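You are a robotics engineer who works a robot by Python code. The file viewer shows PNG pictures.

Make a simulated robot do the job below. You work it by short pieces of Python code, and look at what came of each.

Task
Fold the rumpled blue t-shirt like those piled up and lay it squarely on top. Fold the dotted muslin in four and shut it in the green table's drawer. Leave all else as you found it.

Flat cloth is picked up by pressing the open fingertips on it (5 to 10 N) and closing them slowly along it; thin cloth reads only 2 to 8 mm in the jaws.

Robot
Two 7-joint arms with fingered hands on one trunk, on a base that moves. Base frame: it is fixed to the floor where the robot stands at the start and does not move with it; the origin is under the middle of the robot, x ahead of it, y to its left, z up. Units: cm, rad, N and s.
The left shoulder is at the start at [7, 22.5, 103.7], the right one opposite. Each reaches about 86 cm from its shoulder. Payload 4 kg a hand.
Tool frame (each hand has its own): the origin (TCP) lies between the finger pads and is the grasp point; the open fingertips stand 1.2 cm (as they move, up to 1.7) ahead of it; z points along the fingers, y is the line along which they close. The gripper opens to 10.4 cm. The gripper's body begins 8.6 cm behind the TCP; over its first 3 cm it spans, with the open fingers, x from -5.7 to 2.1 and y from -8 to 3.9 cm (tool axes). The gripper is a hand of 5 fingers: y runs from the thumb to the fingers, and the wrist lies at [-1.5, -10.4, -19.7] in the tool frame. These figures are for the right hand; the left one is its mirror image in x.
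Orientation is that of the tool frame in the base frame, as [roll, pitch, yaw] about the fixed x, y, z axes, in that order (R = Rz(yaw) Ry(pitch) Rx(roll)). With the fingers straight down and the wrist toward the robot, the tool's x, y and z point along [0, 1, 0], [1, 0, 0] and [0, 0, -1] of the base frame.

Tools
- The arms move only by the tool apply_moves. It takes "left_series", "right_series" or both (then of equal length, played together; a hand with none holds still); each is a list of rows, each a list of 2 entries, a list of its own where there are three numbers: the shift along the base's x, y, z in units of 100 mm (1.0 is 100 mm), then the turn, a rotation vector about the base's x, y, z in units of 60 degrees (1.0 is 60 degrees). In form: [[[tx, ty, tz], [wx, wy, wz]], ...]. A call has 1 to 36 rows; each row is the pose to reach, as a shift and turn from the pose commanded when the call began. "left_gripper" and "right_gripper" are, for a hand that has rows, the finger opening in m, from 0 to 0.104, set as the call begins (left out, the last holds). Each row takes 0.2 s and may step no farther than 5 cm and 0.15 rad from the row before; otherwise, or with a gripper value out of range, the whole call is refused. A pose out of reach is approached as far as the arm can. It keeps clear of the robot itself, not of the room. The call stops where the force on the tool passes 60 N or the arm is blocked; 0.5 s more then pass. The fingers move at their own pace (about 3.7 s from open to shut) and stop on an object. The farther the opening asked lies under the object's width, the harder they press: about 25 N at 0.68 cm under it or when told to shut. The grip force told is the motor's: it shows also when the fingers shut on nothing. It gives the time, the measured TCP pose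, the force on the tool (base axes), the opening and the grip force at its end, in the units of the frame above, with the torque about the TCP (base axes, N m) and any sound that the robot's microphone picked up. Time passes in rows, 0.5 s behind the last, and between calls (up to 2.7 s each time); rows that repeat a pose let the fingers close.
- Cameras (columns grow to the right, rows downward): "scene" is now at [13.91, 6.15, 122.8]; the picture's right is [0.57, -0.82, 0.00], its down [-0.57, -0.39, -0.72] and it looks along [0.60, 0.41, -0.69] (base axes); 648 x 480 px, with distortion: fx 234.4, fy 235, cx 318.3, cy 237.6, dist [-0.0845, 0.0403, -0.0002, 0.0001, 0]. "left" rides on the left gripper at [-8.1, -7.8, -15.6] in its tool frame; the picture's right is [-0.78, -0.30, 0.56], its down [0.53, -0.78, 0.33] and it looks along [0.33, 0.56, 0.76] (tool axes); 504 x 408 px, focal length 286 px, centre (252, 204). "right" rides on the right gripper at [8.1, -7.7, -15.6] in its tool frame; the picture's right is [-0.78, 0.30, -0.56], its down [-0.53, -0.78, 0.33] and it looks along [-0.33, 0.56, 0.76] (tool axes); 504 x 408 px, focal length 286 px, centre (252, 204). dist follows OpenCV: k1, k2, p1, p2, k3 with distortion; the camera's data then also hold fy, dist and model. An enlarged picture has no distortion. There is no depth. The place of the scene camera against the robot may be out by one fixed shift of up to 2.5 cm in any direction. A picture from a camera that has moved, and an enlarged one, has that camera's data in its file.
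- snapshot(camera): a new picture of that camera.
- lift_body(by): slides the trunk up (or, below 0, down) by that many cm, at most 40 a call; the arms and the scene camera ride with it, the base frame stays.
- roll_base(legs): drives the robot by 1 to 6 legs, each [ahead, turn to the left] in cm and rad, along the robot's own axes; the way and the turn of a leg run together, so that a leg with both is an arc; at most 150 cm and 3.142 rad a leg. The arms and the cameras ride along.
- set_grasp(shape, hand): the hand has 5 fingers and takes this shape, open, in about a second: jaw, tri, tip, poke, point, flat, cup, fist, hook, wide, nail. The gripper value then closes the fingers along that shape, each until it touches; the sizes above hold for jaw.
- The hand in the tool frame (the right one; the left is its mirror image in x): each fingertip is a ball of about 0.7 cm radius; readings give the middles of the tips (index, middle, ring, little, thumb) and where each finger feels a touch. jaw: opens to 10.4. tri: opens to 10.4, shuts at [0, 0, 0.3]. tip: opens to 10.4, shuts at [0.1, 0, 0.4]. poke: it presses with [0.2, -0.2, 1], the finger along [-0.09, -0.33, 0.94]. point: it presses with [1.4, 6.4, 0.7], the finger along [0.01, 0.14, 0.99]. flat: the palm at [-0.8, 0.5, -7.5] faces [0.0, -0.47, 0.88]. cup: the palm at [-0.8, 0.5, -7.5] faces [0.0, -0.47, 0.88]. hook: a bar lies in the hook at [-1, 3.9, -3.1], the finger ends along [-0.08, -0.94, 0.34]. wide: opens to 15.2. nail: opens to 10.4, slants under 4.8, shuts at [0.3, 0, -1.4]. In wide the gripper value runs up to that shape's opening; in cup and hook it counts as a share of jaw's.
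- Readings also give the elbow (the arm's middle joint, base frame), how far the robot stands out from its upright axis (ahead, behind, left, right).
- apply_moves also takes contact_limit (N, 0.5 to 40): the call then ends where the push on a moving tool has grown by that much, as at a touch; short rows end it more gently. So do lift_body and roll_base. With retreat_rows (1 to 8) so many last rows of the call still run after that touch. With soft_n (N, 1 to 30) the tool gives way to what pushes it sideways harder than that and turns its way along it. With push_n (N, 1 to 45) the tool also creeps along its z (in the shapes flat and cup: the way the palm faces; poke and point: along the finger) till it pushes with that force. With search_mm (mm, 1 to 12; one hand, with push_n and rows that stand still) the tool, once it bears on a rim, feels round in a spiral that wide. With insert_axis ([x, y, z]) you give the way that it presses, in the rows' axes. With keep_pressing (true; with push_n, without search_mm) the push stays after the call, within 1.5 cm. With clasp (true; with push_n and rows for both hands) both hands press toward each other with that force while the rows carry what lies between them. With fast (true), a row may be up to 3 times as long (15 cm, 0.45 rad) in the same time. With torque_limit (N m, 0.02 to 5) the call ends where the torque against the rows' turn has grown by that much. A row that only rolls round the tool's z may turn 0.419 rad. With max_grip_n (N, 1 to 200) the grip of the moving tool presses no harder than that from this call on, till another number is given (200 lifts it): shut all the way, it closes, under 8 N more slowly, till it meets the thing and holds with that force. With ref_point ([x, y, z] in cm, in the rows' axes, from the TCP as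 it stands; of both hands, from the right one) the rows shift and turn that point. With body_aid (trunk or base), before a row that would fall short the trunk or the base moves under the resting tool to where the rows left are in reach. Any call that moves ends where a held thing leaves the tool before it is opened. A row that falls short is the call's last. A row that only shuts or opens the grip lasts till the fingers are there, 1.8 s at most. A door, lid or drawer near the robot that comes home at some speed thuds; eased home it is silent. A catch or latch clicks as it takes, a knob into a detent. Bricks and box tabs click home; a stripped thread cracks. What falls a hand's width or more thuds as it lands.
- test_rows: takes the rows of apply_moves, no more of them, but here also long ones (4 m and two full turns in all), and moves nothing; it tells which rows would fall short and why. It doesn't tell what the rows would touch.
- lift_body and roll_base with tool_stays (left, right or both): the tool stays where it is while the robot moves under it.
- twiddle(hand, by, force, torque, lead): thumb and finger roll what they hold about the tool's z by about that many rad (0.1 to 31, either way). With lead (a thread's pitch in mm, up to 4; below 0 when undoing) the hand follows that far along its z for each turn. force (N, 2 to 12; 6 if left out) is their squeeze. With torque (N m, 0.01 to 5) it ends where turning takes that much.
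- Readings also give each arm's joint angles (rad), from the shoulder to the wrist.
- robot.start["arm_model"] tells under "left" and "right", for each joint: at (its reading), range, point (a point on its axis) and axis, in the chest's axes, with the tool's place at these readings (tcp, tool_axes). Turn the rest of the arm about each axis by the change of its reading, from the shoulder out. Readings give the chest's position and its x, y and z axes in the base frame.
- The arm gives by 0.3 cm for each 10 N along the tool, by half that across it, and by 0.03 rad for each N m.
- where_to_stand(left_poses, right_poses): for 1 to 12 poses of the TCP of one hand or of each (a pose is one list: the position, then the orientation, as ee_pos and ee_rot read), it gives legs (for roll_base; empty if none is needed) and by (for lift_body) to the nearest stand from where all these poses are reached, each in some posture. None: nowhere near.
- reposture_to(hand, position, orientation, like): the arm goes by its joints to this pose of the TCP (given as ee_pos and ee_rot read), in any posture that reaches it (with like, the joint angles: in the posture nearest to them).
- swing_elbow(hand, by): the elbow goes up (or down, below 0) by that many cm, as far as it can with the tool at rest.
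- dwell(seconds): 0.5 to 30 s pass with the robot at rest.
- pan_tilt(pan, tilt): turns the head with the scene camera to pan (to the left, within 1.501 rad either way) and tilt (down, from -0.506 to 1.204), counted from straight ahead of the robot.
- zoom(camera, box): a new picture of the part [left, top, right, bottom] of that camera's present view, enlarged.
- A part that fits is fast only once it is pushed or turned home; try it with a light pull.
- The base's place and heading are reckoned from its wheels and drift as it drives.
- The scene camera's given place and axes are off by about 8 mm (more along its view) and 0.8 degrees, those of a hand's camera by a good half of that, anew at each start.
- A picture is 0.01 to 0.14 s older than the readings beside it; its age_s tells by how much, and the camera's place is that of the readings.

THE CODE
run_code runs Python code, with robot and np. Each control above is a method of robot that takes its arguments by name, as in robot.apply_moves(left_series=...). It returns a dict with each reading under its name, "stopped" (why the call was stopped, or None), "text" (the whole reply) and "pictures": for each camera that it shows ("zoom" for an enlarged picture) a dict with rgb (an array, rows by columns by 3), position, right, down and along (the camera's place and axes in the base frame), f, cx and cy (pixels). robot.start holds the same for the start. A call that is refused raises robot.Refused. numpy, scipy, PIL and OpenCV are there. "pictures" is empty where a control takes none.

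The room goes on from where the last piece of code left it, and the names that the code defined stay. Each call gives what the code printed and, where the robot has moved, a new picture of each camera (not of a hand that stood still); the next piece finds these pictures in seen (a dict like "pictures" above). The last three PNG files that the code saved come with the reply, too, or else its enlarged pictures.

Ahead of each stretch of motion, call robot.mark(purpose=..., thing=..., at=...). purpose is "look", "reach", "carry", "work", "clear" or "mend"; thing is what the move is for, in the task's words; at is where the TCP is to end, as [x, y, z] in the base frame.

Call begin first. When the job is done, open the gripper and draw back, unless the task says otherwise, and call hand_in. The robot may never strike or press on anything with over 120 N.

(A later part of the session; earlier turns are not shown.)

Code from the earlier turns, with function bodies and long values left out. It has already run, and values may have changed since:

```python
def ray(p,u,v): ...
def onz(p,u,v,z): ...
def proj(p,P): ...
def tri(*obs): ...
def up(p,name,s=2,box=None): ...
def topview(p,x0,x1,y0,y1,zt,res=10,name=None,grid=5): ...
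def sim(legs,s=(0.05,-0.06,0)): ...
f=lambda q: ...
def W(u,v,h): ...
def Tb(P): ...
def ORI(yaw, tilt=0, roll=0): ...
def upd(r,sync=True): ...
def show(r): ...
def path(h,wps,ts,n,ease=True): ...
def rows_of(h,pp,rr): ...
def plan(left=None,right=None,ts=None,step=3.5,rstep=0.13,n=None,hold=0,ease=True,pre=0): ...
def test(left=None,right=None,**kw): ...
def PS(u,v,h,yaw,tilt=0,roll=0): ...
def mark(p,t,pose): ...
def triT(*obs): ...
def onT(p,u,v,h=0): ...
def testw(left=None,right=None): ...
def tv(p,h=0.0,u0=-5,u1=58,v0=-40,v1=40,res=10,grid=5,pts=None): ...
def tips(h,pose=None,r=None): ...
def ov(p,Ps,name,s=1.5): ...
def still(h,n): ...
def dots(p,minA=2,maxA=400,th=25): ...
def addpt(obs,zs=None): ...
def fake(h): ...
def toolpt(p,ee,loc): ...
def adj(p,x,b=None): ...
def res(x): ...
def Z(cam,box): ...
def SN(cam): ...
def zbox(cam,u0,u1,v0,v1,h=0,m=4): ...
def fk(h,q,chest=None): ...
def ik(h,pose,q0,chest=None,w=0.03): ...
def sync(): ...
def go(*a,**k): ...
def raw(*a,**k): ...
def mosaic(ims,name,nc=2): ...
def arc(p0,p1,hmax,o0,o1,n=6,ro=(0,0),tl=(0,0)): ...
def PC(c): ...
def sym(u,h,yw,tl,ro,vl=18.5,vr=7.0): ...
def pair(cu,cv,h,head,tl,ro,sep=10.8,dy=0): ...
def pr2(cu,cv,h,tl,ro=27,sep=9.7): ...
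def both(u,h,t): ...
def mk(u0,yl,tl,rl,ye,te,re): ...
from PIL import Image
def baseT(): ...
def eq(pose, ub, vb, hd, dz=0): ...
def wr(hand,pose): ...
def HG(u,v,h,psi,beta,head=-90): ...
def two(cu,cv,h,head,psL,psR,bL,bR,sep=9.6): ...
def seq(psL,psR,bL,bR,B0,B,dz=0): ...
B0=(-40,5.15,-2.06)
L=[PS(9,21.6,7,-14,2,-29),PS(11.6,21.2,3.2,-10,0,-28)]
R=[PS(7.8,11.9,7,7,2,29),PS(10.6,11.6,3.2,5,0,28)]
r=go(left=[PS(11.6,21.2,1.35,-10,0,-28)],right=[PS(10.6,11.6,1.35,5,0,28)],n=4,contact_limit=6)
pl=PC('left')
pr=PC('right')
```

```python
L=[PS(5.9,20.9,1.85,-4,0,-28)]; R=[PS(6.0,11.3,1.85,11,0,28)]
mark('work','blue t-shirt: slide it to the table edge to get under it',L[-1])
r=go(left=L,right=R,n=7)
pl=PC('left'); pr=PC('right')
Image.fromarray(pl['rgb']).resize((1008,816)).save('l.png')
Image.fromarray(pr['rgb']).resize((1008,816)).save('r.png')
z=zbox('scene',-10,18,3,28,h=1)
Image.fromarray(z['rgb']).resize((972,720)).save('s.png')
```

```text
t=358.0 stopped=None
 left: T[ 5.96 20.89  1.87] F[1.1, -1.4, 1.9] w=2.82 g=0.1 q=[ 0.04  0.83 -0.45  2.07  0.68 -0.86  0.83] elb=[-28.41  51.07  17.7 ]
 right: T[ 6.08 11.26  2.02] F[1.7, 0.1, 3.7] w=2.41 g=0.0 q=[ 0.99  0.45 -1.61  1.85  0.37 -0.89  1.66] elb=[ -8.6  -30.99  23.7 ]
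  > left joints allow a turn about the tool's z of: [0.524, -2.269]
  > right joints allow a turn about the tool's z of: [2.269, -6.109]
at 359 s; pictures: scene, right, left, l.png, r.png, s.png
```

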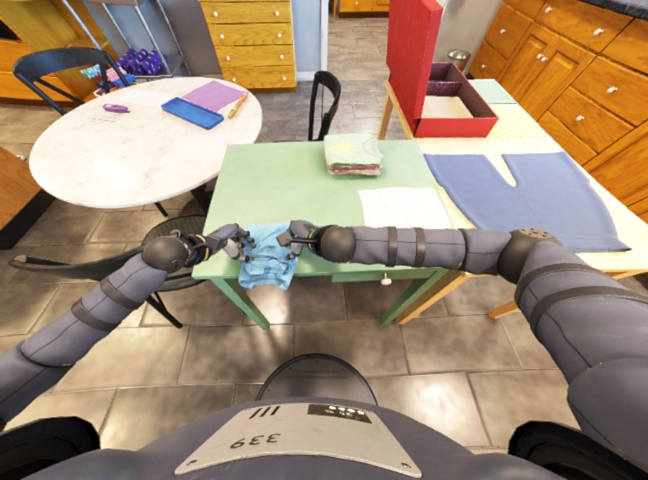

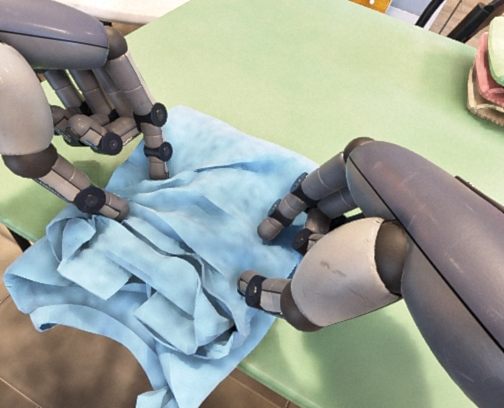

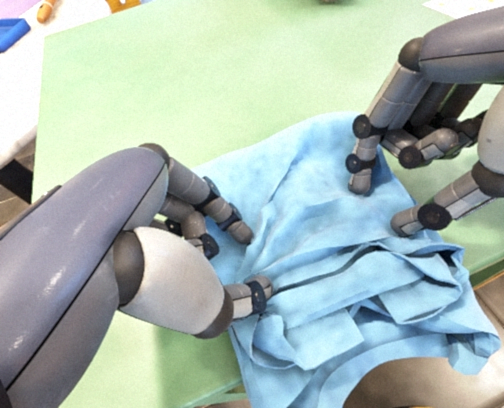

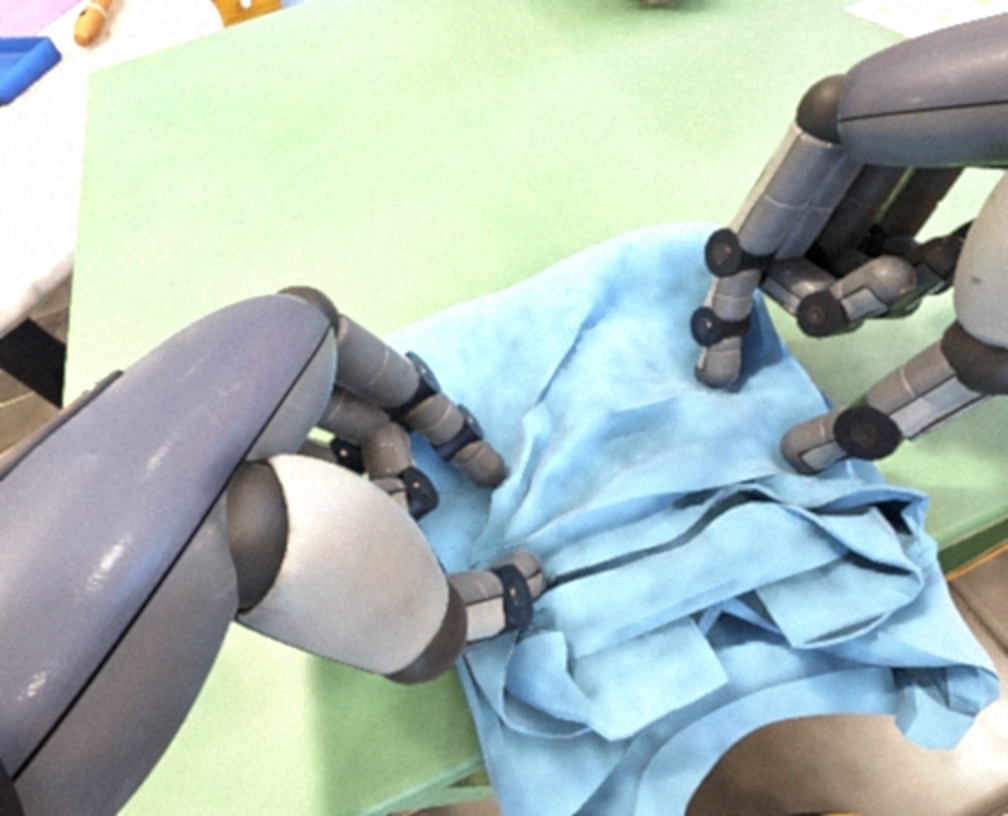

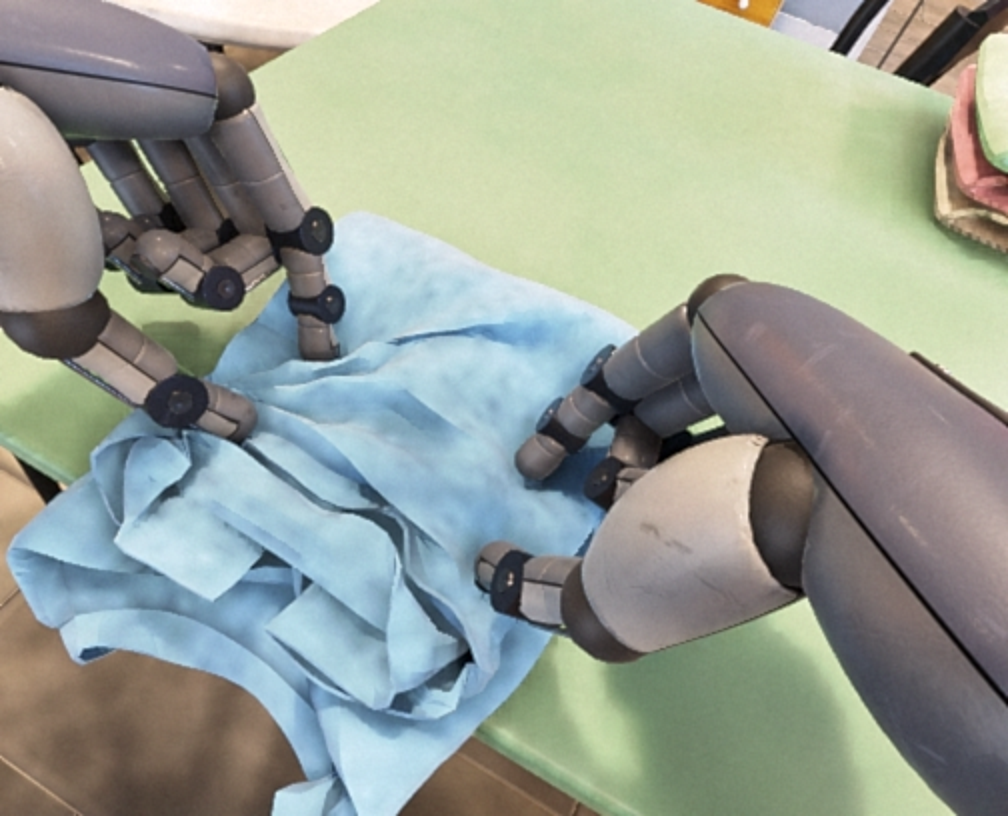

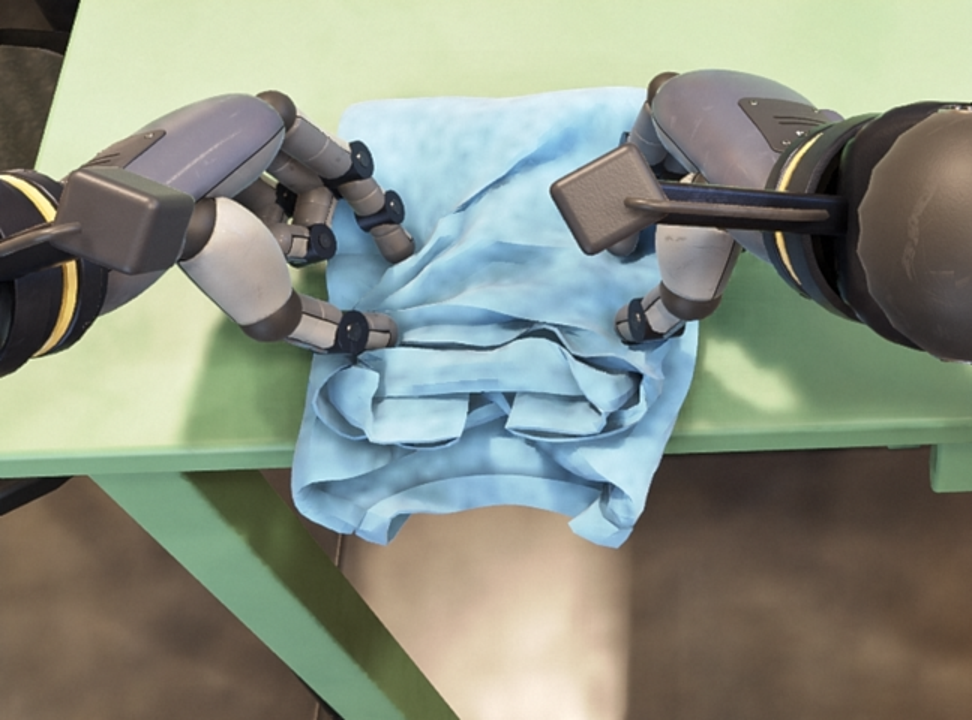

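```python
k=1.5
def S_(x,y): return (z,x/k,y/k)
print('R shoulder/neck', triT(S_(620,547),(pl,475,374.5)))
print('R neck inner', triT(S_(569,524),(pl,447,360),(pr,136,398)))
print('L neck tip', triT(S_(386,545),(pr,40,331)))
print('L shoulder', triT(S_(294,498),(pr,4,278)))
print('L flap corner', triT(S_(461,436),(pl,363,342),(pr,107,299)))
print('R flap corner', triT(S_(506,427),(pl,394,323),(pr,134,316)))
print('table edge', onT(z,150/k,450/k,0), onT(z,800/k,425/k,0))
mosaic([tv(z,1.0,-8,16,5,27,res=28,grid=1),tv(pr,1.5,-8,16,5,27,res=28,grid=1)],'m.png')
```

```text
R shoulder/neck (array([-4.53, 11.62, -1.16]), [0.16, 0.16])
R neck inner (array([-3.85, 13.33,  0.34]), [0.14, 0.44, 0.36])
L neck tip (array([-4.22, 20.29, -0.24]), [0.19, 0.19])
L shoulder (array([-2.98, 23.28,  1.59]), [0.13, 0.13])
L flap corner (array([-1.15, 17.26,  2.43]), [0.19, 0.03, 0.17])
R flap corner (array([-1.05, 15.46,  2.73]), [0.08, 0.09, 0.12])
table edge [-0.29 29.52 -0.  ] [-0.17  4.59 -0.  ]
at 359 s; pictures: m.png
```

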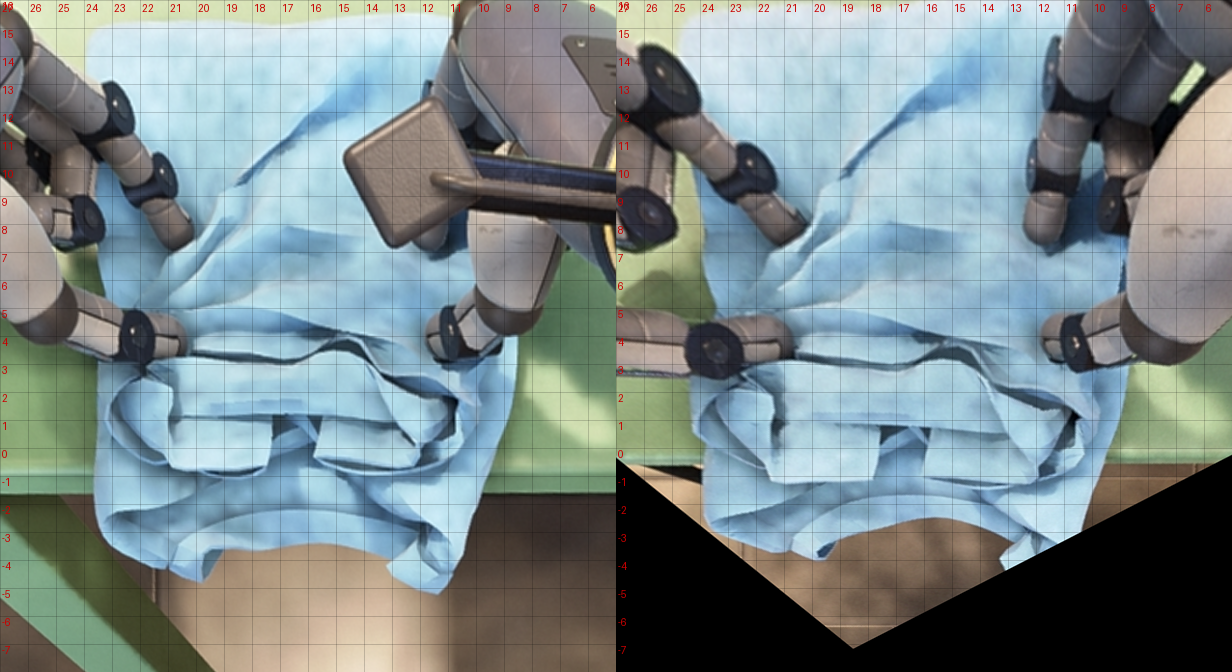

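```python
r=go(left=[PS(4.1,20.9,1.8,-4,0,-28),PS(4.0,20.9,4.8,-4,3,-27)],right=[PS(4.2,11.3,1.85,11,0,28),PS(4.1,11.3,4.8,12,3,27)],ts=[1,2],n=6,ease=False)
L=[PS(2.5,21,7.5,-4,12,-23),PS(-4,21.2,8,-5,35,-10),PS(-6.6,21.2,5,-5,52,0),PS(-6.0,21.2,1.3,-5,55,0)]
R=[PS(2.8,10.7,7.5,16,12,23),PS(-2,8.5,8,32,35,10),PS(-4.5,8,5,43,52,0),PS(-4.3,8.2,1.3,45,55,0)]
mark('reach','blue t-shirt: grip both corners of the open end',L[-1])
r=go(left=L,right=R,ts=[0.7,2,3,3.7],lg=8,rg=8)
pl=PC('left'); pr=PC('right')
Image.fromarray(pl['rgb']).resize((1008,816)).save('l.png')
Image.fromarray(pr['rgb']).resize((1008,816)).save('r.png')
z=zbox('scene',-12,16,2,28,h=1)
Image.fromarray(z['rgb']).resize((972,720)).save('s.png')
for h in ('left','right'):
    t=tips(h); print(h,[Tb(x) for x in t[[0,4]]], np.linalg.norm(t[0]-t[4]))
```

```text
t=361.5 stopped=None
 left: T[ 3.91 20.94  4.79] F[-1.4, -0.9, 1.2] w=2.52 g=0.1 q=[-0.03  0.88 -0.4   2.21  0.62 -0.89  0.89] elb=[-29.85  52.29  18.9 ]
 right: T[ 4.02 11.3   4.67] F[0.2, -1.5, 1.0] w=2.38 g=0.0 q=[ 1.    0.48 -1.61  1.98  0.32 -0.95  1.67] elb=[ -8.85 -31.97  24.2 ]
  > left joints allow a turn about the tool's z of: [0.524, -1.222]
  > right joints allow a turn about the tool's z of: [1.92, -5.934]
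t=365.5 stopped=None
 left: T[-5.97 21.18  1.27] F[-3.7, 0.1, -0.1] w=7.92 g=0.0 q=[-0.69  0.53 -0.52  2.04 -2.03 -0.77  2.17] elb=[-48.43  43.95  17.  ]
 right: T[-4.29  8.25  1.25] F[0.4, -2.1, 2.3] w=8.23 g=0.1 q=[ 0.62  0.64 -1.87  1.9  -1.5  -0.91  2.12] elb=[-18.86 -36.27  17.7 ]
  > left joints allow a turn about the tool's z of: [4.363, -1.571]
  > right joints allow a turn about the tool's z of: [3.316, -4.712]
left [array([-3.09, 20.92,  4.88]), array([-8.45, 21.43, -2.85])] 9.43013255474174
right [array([-2.27, 10.36,  4.92]), array([-6.03,  6.5 , -2.83])] 9.440195972542105
at 366 s; pictures: scene, right, left, l.png, r.png, s.png
```

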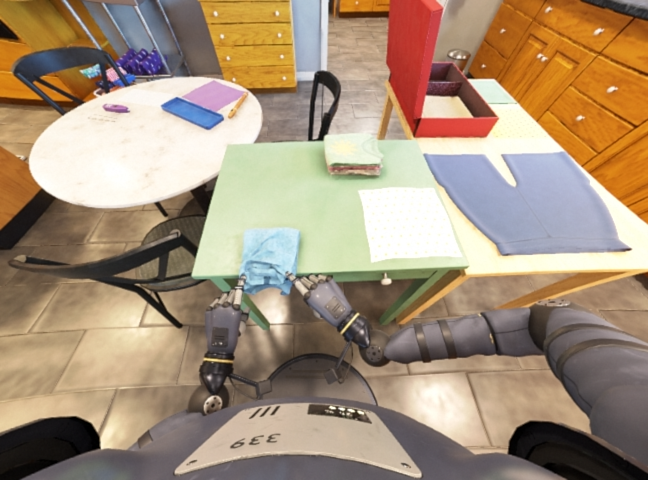

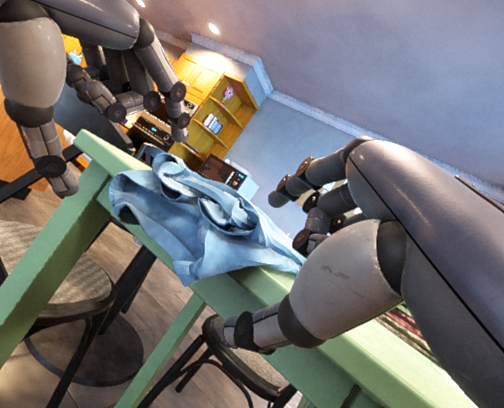

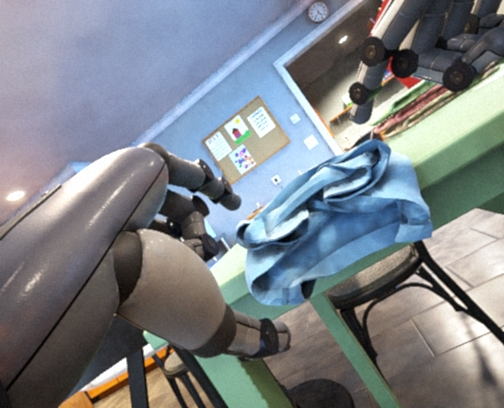

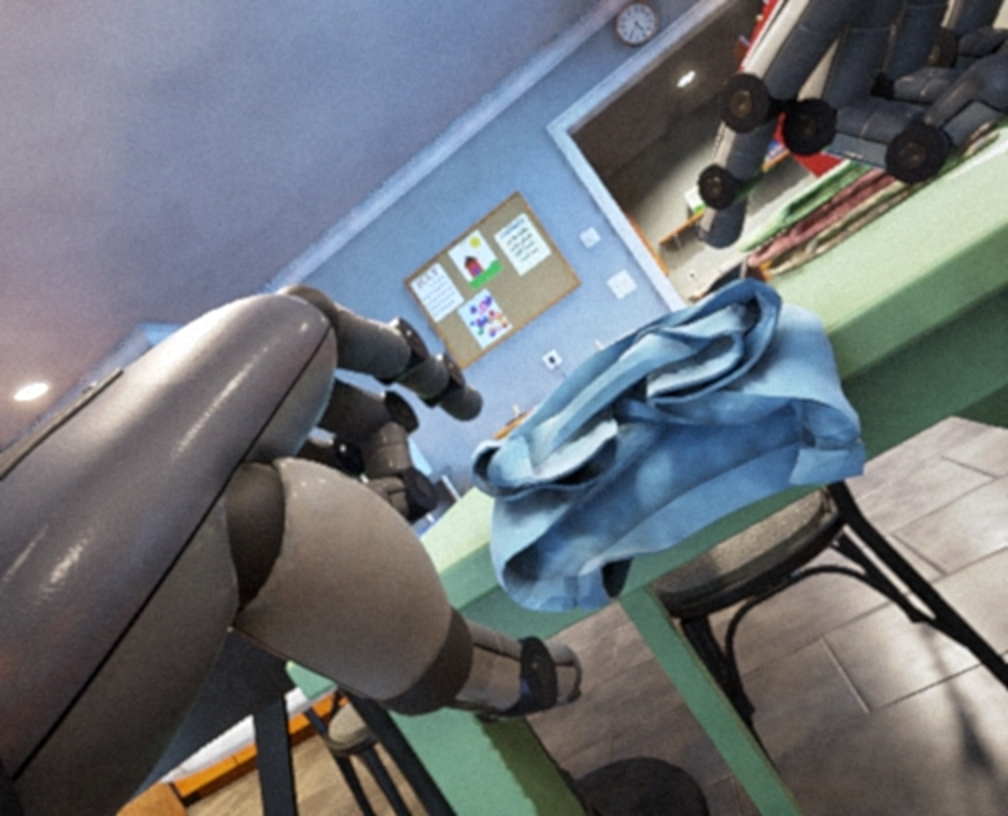

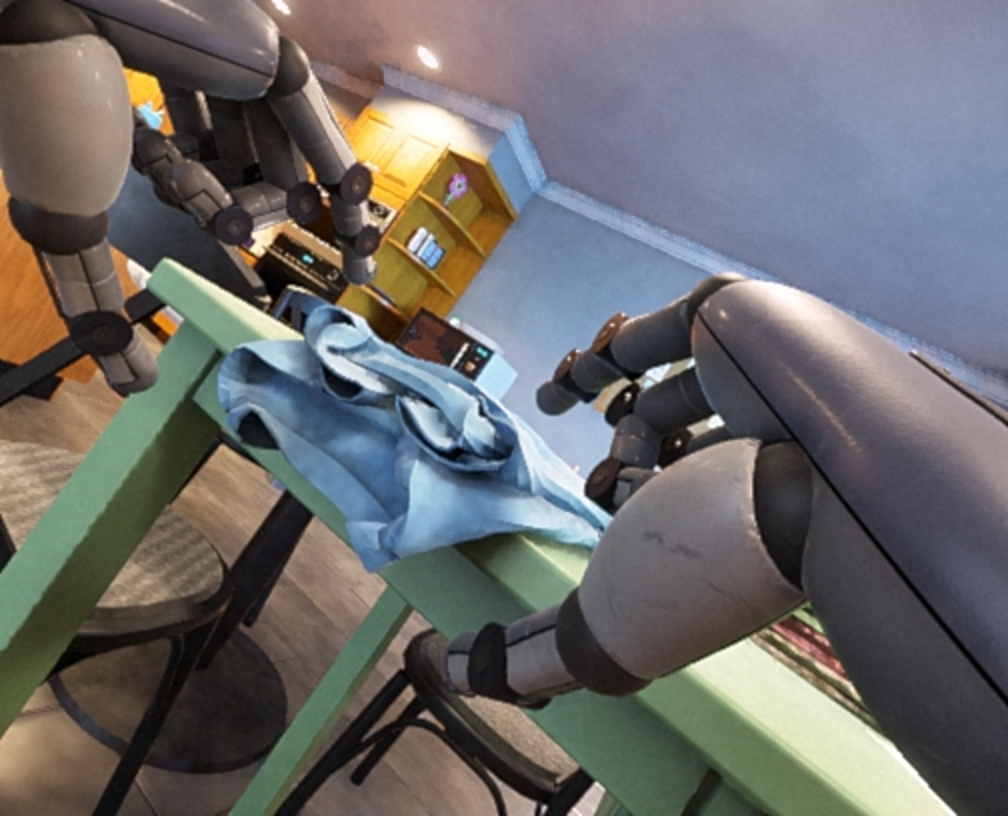

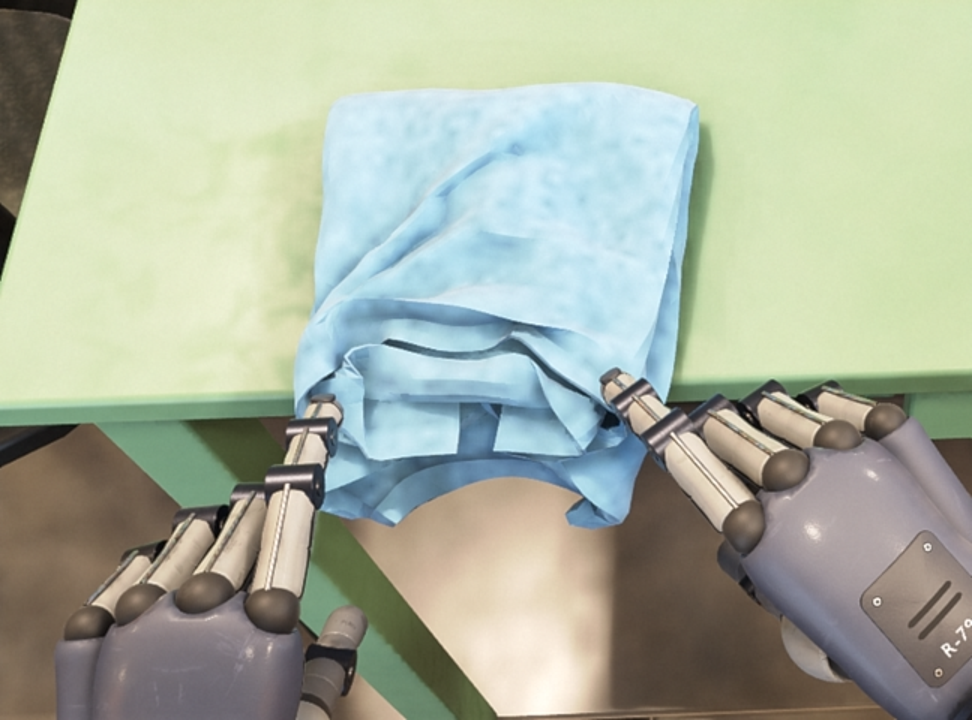

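```python
print('R tip', triT(S_(620,524),(pl,431,236),(pr,186,285)))
print('L tip', triT(S_(393,525),(pl,305,301),(pr,122,222)))
print('L flap', triT(S_(457,452),(pl,307,210)))
print('R flap', triT(S_(496,452),(pl,323,193),(pr,200,202)))
print('L loop top', triT(S_(350,350),(pr,165,155),(pl,243,222)))
mosaic([tv(z,2.3,-8,16,5,27,res=30,grid=1)],'m.png')
def seq2(psL,psR,bL,bR,B,dz=0):
    S=[(PS(-0.7,21.2,1.0,-5,55),PS(-0.7,11.8,1.0,45,55))]
    S.append(two(2,16.5,8,0,-3,47,-35,-35,9.4))
    S.append(two(9,16.5,15,0,0,50,-10,-10,9.4))
    S.append(two(14,14,22,-15,psL,psR,0,0,9.4))
    S2=[two(40,0,23,-60,psL,psR,0,0,9.4),two(44.7,-3,20.5,-90,psL,psR,0,0,9.4),two(44.7,-12,17,-90,psL,psR,bL/2,bR/2,9.4),two(44.7,-16,8,-90,psL,psR,bL,bR,9.4),two(44.7,-22,8,-90,psL,psR,bL-15,bR-15,9.4)]
    S+= [(eq(a,*B,dz),eq(b,*B,dz)) for a,b in S2]
    return S
for (psL,psR,bL,bR,B) in [(10,60,20,45,(-17,0,-15)),(5,55,15,40,(-17,0,-15)),(10,60,20,35,(-17,1.5,-15))]:
    S=seq2(psL,psR,bL,bR,B); print('---',psL,psR,bL,bR,B)
    try: testw(left=[s[0] for s in S],right=[s[1] for s in S])
    except Exception as e: print('ERR',e)
```

```text
R tip (array([-4.78, 11.31, -3.72]), [0.09, 0.11, 0.06])
L tip (array([-4.25, 20.25, -3.74]), [0.34, 0.12, 0.4])
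L flap (array([-3.54, 16.83,  1.47]), [0.08, 0.08])
R flap (array([-3.53, 15.22,  1.61]), [0.21, 0.22, 0.3])
L loop top (array([-0.73, 21.86,  3.11]), [1.2, 1.1, 0.17])
--- 10 60 20 45 (-17, 0, -15)
every row is in reach
--- 5 55 15 40 (-17, 0, -15)
right hand would fall short: row 6, 7 (row 6: joint 6, 7 at its end (1 is at the shoulder); short by 1.1 cm and 0.14 rad; another posture of the arm reaches the last pose; with body_aid the robot looks for a place from which the rows are in reach)
--- 10 60 20 35 (-17, 1.5, -15)
every row is in reach
at 366 s; pictures: scene, m.png
```

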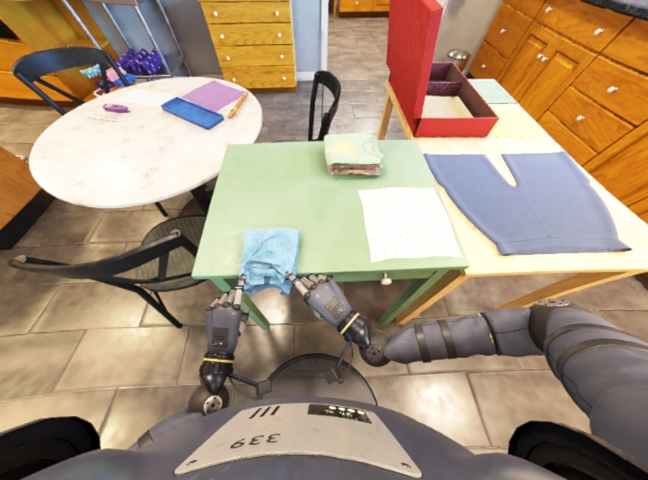

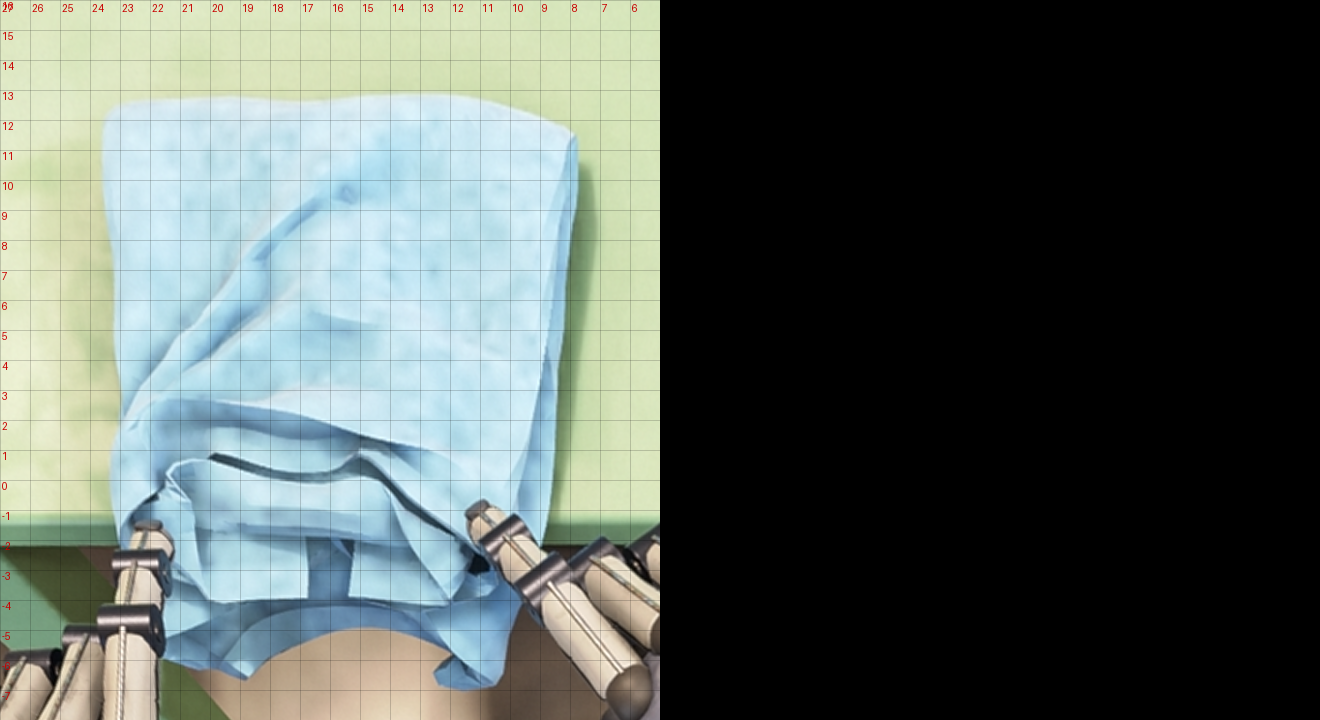

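```python
def TP(u,v,h,yaw,tilt,op,roll=0):
    p,R=PS(u,v,h,yaw,tilt,roll)
    return (p+R.apply([0,(op+1.4)/2,-0.35]),R)
L=[PS(-6.6,21.2,0.7,-5,74),TP(-1.7,21.3,-5.6,-5,82,10.4)]
R=[PS(-4.3,8.2,0.5,45,68),TP(-1.7,11.2,-5.4,45,70,10.4)]
print([Tb(x[0]) for x in L+R])
mark('reach','blue t-shirt: grip both corners of the open end',PS(-0.7,21.2,1.0,0))
r=go(left=L,right=R,ts=[1,2],lg=10.4,rg=10.4,n=10)
pl=PC('left'); pr=PC('right')
Image.fromarray(pl['rgb']).resize((1008,816)).save('l.png')
Image.fromarray(pr['rgb']).resize((1008,816)).save('r.png')
z=zbox('scene',-12,16,2,28,h=1)
Image.fromarray(z['rgb']).resize((972,720)).save('s.png')
for h in ('left','right'):
    t=tips(h); print(h,[Tb(x) for x in t], np.linalg.norm(t[0]-t[4]))
```

```text
[array([-6.6, 21.2,  0.7]), array([-1.23, 21.26,  0.29]), array([-4.3,  8.2,  0.5]), array([-0.51, 12.39,  0.26])]
t=368.6 stopped=None
 left: T[-1.25 21.38  0.19] F[-3.7, 0.6, -1.0] w=9.25 g=0.0 q=[-0.35  0.46 -0.68  1.53 -2.4  -1.26  2.58] elb=[-40.22  41.35  11.7 ]
 right: T[-0.5  12.36  0.26] F[0.6, -3.3, 2.8] w=9.79 g=0.1 q=[ 0.59  0.42 -1.86  1.53 -1.79 -1.1   2.44] elb=[-17.24 -29.95  14.6 ]
  > left joints allow a turn about the tool's z of: [2.618, -1.047]
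  > right joints allow a turn about the tool's z of: [3.316, -4.363]
left [array([-0.19, 21.3 ,  5.89]), array([-5.8 , 22.66,  0.51]), array([-6.58, 24.39,  0.3 ]), array([-7.15, 25.75,  0.27]), array([-1.98, 21.46, -5.66])] 11.680428074347281
right [array([ 1.06, 13.96,  5.7 ]), array([-3.14,  8.55,  1.57]), array([-2.53,  6.74,  1.54]), array([-2.37,  5.47,  1.62]), array([-1.83, 11.12, -5.49])] 11.900054621723376
at 370 s; pictures: scene, right, left, l.png, r.png, s.png
```

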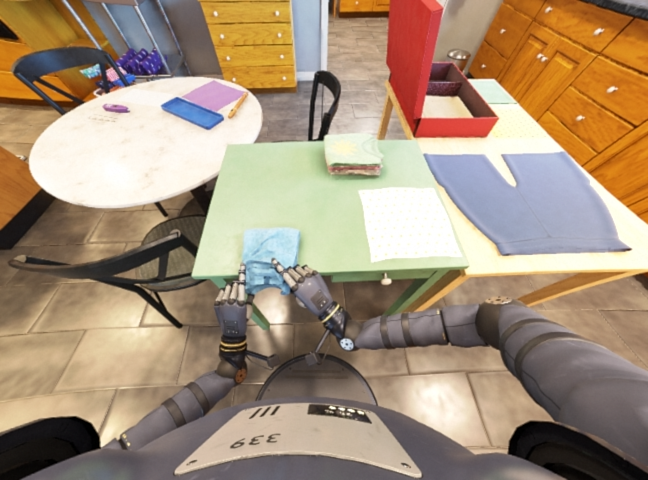

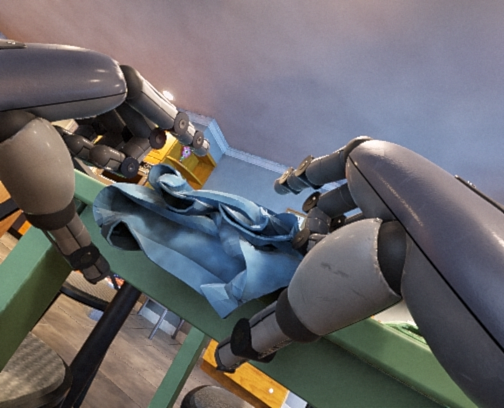

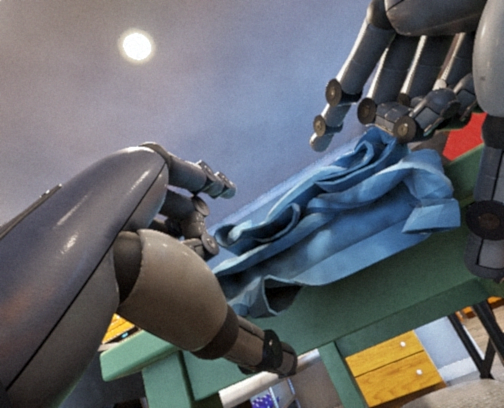

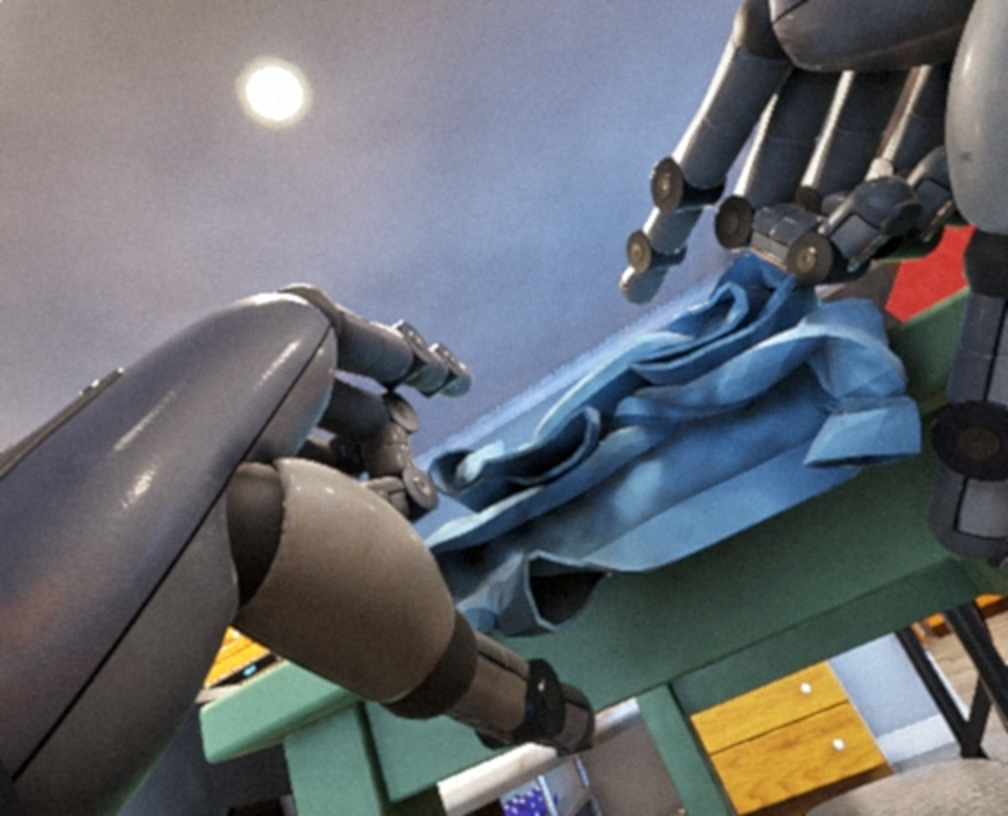

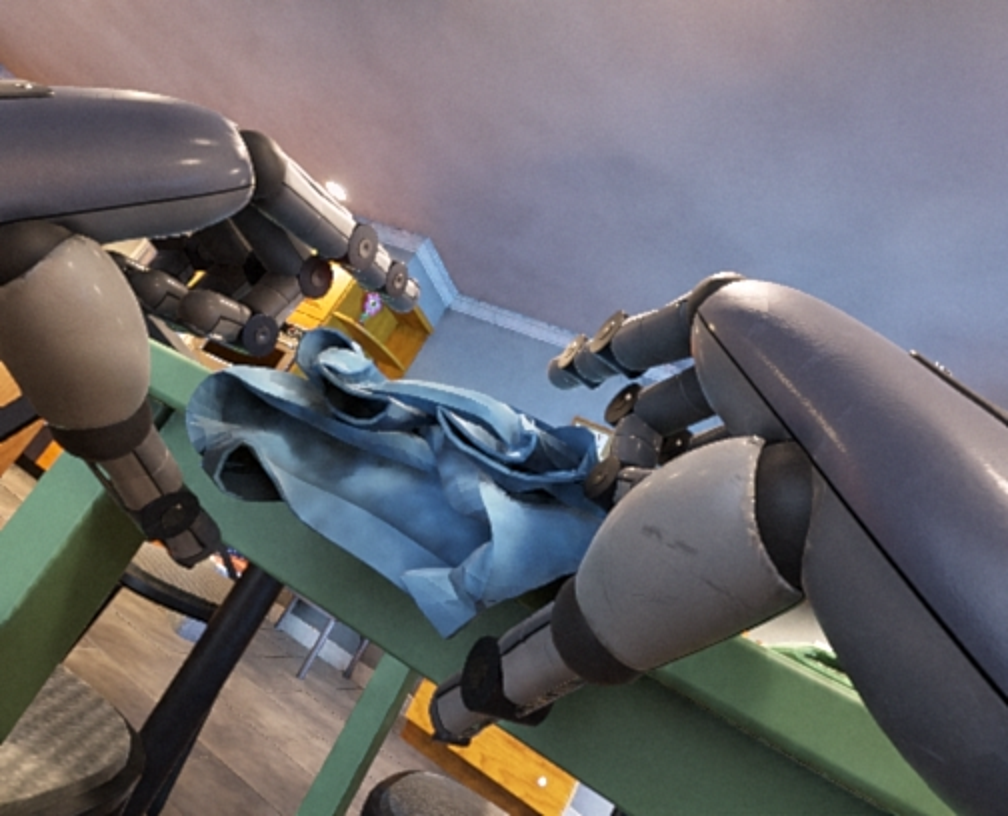

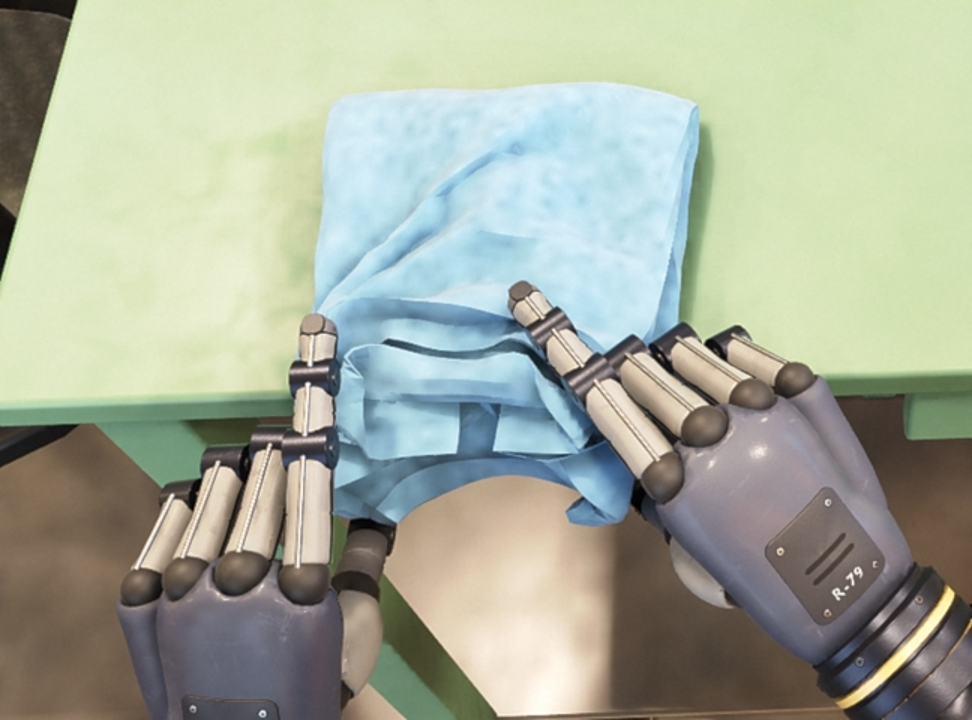

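```python
L=[TP(-1.5,21.0,-1.0,-5,57,4.5)]; R=[TP(-1.5,11.2,-1.0,45,58,4.5)]
r=go(left=L,right=R,lg=4.5,rg=4.5,n=9,ease=False)
L=[TP(-1.3,20.9,0.0,-5,55,0.7)]; R=[TP(-1.3,11.3,0.0,45,55,0.7)]
r=go(left=L,right=R,lg=0,rg=0,n=6,hold=3,ease=False,max_grip_n=20)
pl=PC('left'); pr=PC('right')
Image.fromarray(pl['rgb']).resize((1008,816)).save('l.png')
Image.fromarray(pr['rgb']).resize((1008,816)).save('r.png')
z=zbox('scene',-12,16,2,28,h=1)
Image.fromarray(z['rgb']).resize((972,720)).save('s.png')
for h in ('left','right'):
    t=tips(h); print(h,[Tb(x) for x in t[[0,4]]], np.linalg.norm(t[0]-t[4]))
```

```text
t=374.1 stopped=None
 left: T[-0.18 20.84  1.7 ] F[-2.1, -0.3, -0.5] w=2.38 g=0.8 q=[-0.56  0.45 -0.47  1.99 -2.   -0.65  2.15] elb=[-45.85  41.56  14.  ]
 right: T[-0.61 12.11  1.65] F[-0.4, -3.4, 2.0] w=1.73 g=1.6 q=[ 0.64  0.52 -1.81  1.78 -1.49 -0.88  2.16] elb=[-16.94 -32.72  16.5 ]
  > left joints allow a turn about the tool's z of: [4.538, -1.222]
  > right joints allow a turn about the tool's z of: [2.793, -4.189]
t=376.4 stopped=None
 left: T[-0.98 20.86  1.18] F[-1.3, 0.0, 1.7] w=0.66 g=20.2 q=[-0.59  0.44 -0.45  2.   -1.98 -0.62  2.13] elb=[-46.69  41.28  14.4 ]
 right: T[-1.11 11.53  1.36] F[0.8, -0.7, 5.9] w=0.0 g=20.3 q=[ 0.64  0.54 -1.81  1.81 -1.44 -0.86  2.11] elb=[-17.25 -33.48  16.8 ]
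  > left joints allow a turn about the tool's z of: [4.538, -1.222]
  > right joints allow a turn about the tool's z of: [2.793, -4.014]
left [array([-0.39, 20.74,  1.67]), array([-1.45, 20.74,  0.04])] 1.9430131239906787
right [array([-0.95, 12.01,  1.36]), array([-1.55, 11.11, -0.03])] 1.764369575797551
at 377 s; pictures: scene, right, left, l.png, r.png, s.png
```

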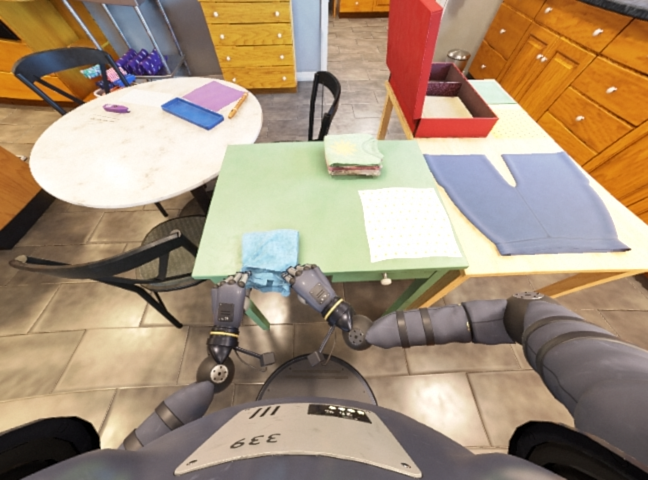

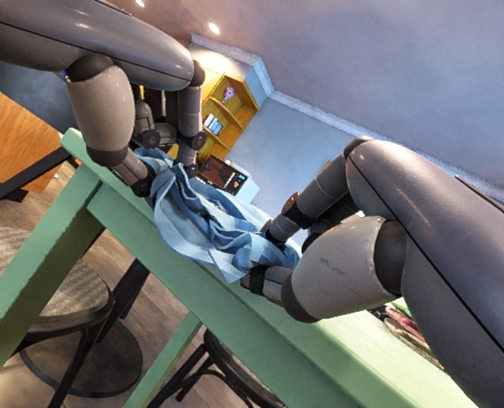

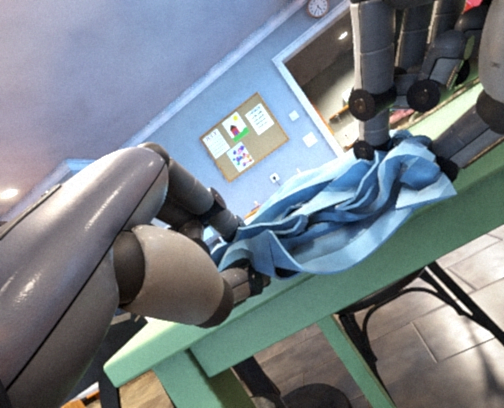

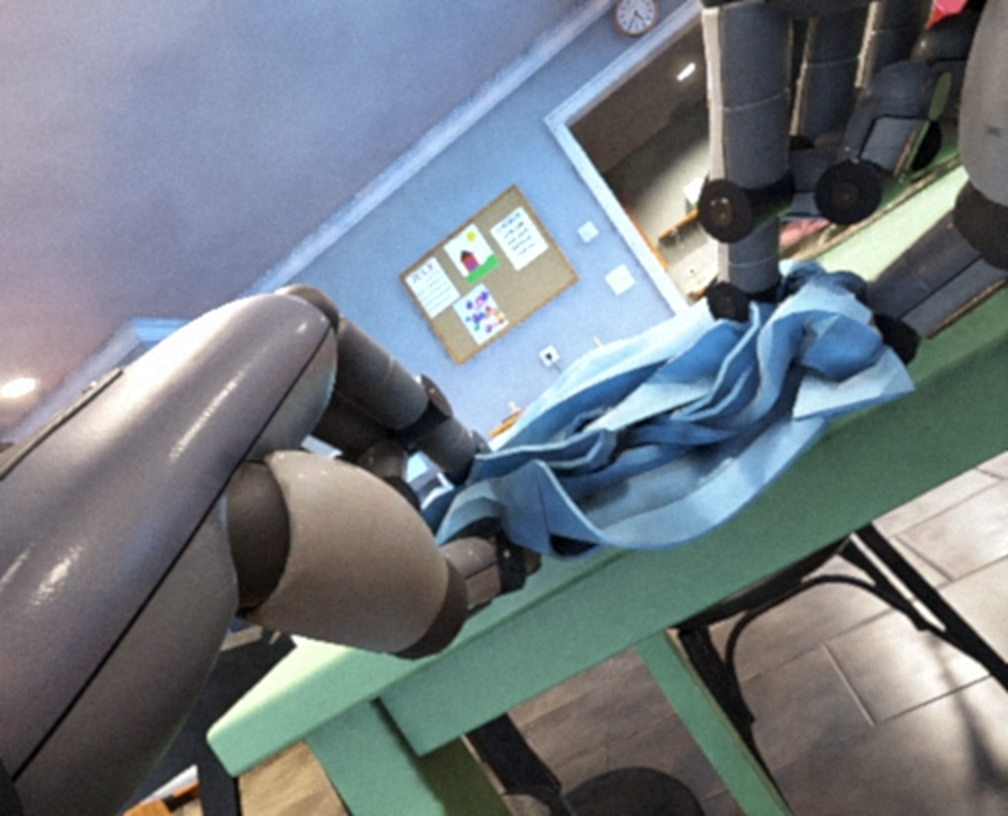

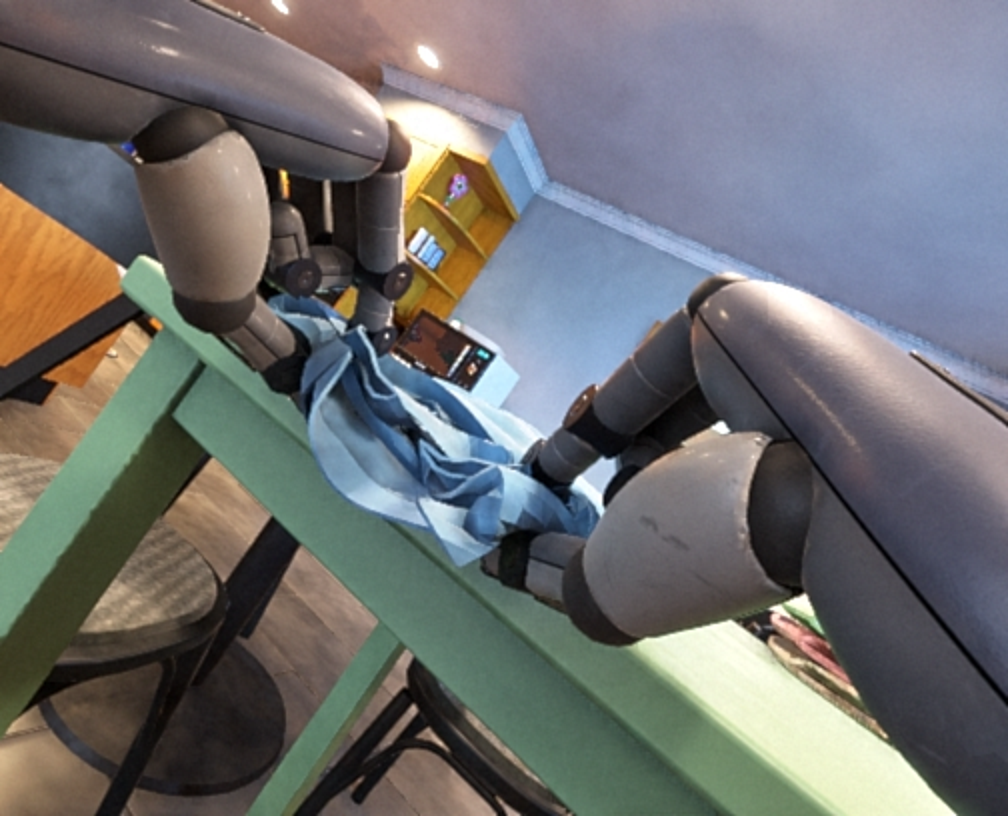

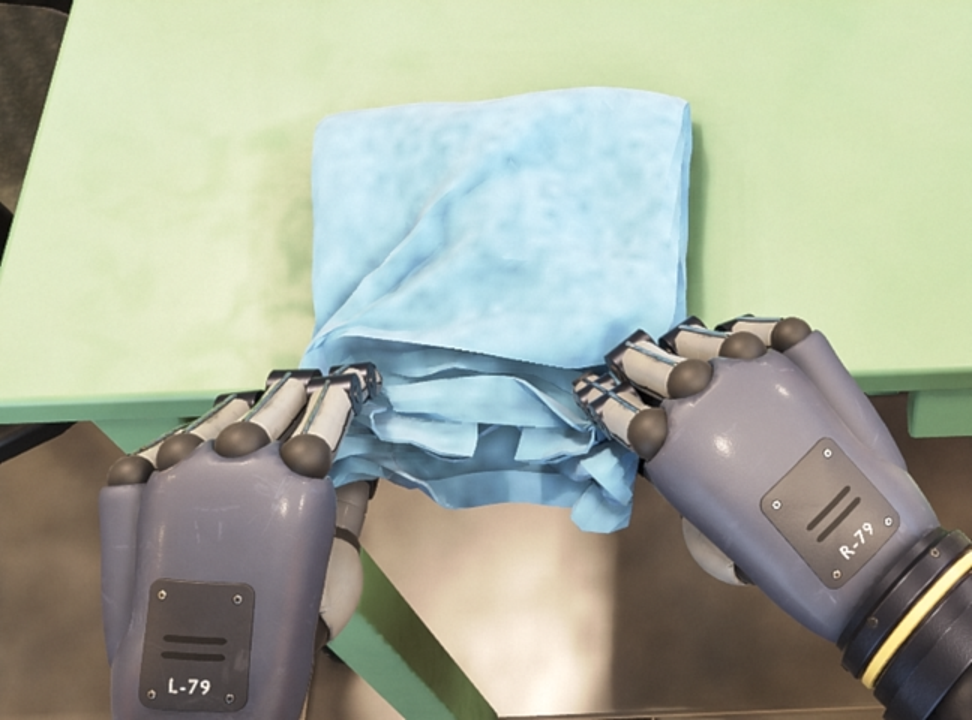

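```python
S=[(PS(-0.3,20.9,4.5,-5,48),PS(-0.4,11.5,4.6,43,48,6)),
   two(2.6,16.2,9.8,0,-3,47,-32,-32,9.4),
   two(8.5,16.0,14.5,-2,0,50,-12,-12,9.4),
   two(14,14,21,-15,6,56,0,0,9.4)]
mark('carry','blue t-shirt: to the pile',S[-1][0])
r=go(left=[s[0] for s in S],right=[s[1] for s in S],ts=[1,2.2,3.4,4.6],n=18)
pl=PC('left'); pr=PC('right')
Image.fromarray(pl['rgb']).resize((1008,816)).save('l.png')
Image.fromarray(pr['rgb']).resize((1008,816)).save('r.png')
z=Z('scene',[190,120,350,270])
Image.fromarray(z['rgb']).resize((972,720)).save('s.png')
```

```text
t=381.7 stopped=None
 left: T[15.28 18.58 20.91] F[1.2, -0.1, 0.2] w=0.31 g=19.9 q=[ 0.71  0.3  -0.41  2.02  0.36 -1.91  0.29] elb=[-9.63 35.54 17.6 ]
 right: T[12.85  9.47 20.89] F[-1.1, -1.4, 1.5] w=0.0 g=20.1 q=[ 1.09  0.57 -1.38  2.08  0.28 -0.99  2.25] elb=[ -8.52 -34.64  27.6 ]
  > left joints allow a turn about the tool's z of: [3.491, -0.349]
  > right joints allow a turn about the tool's z of: [1.745, -6.283]
at 383 s; pictures: scene, right, left, l.png, r.png, s.png
```

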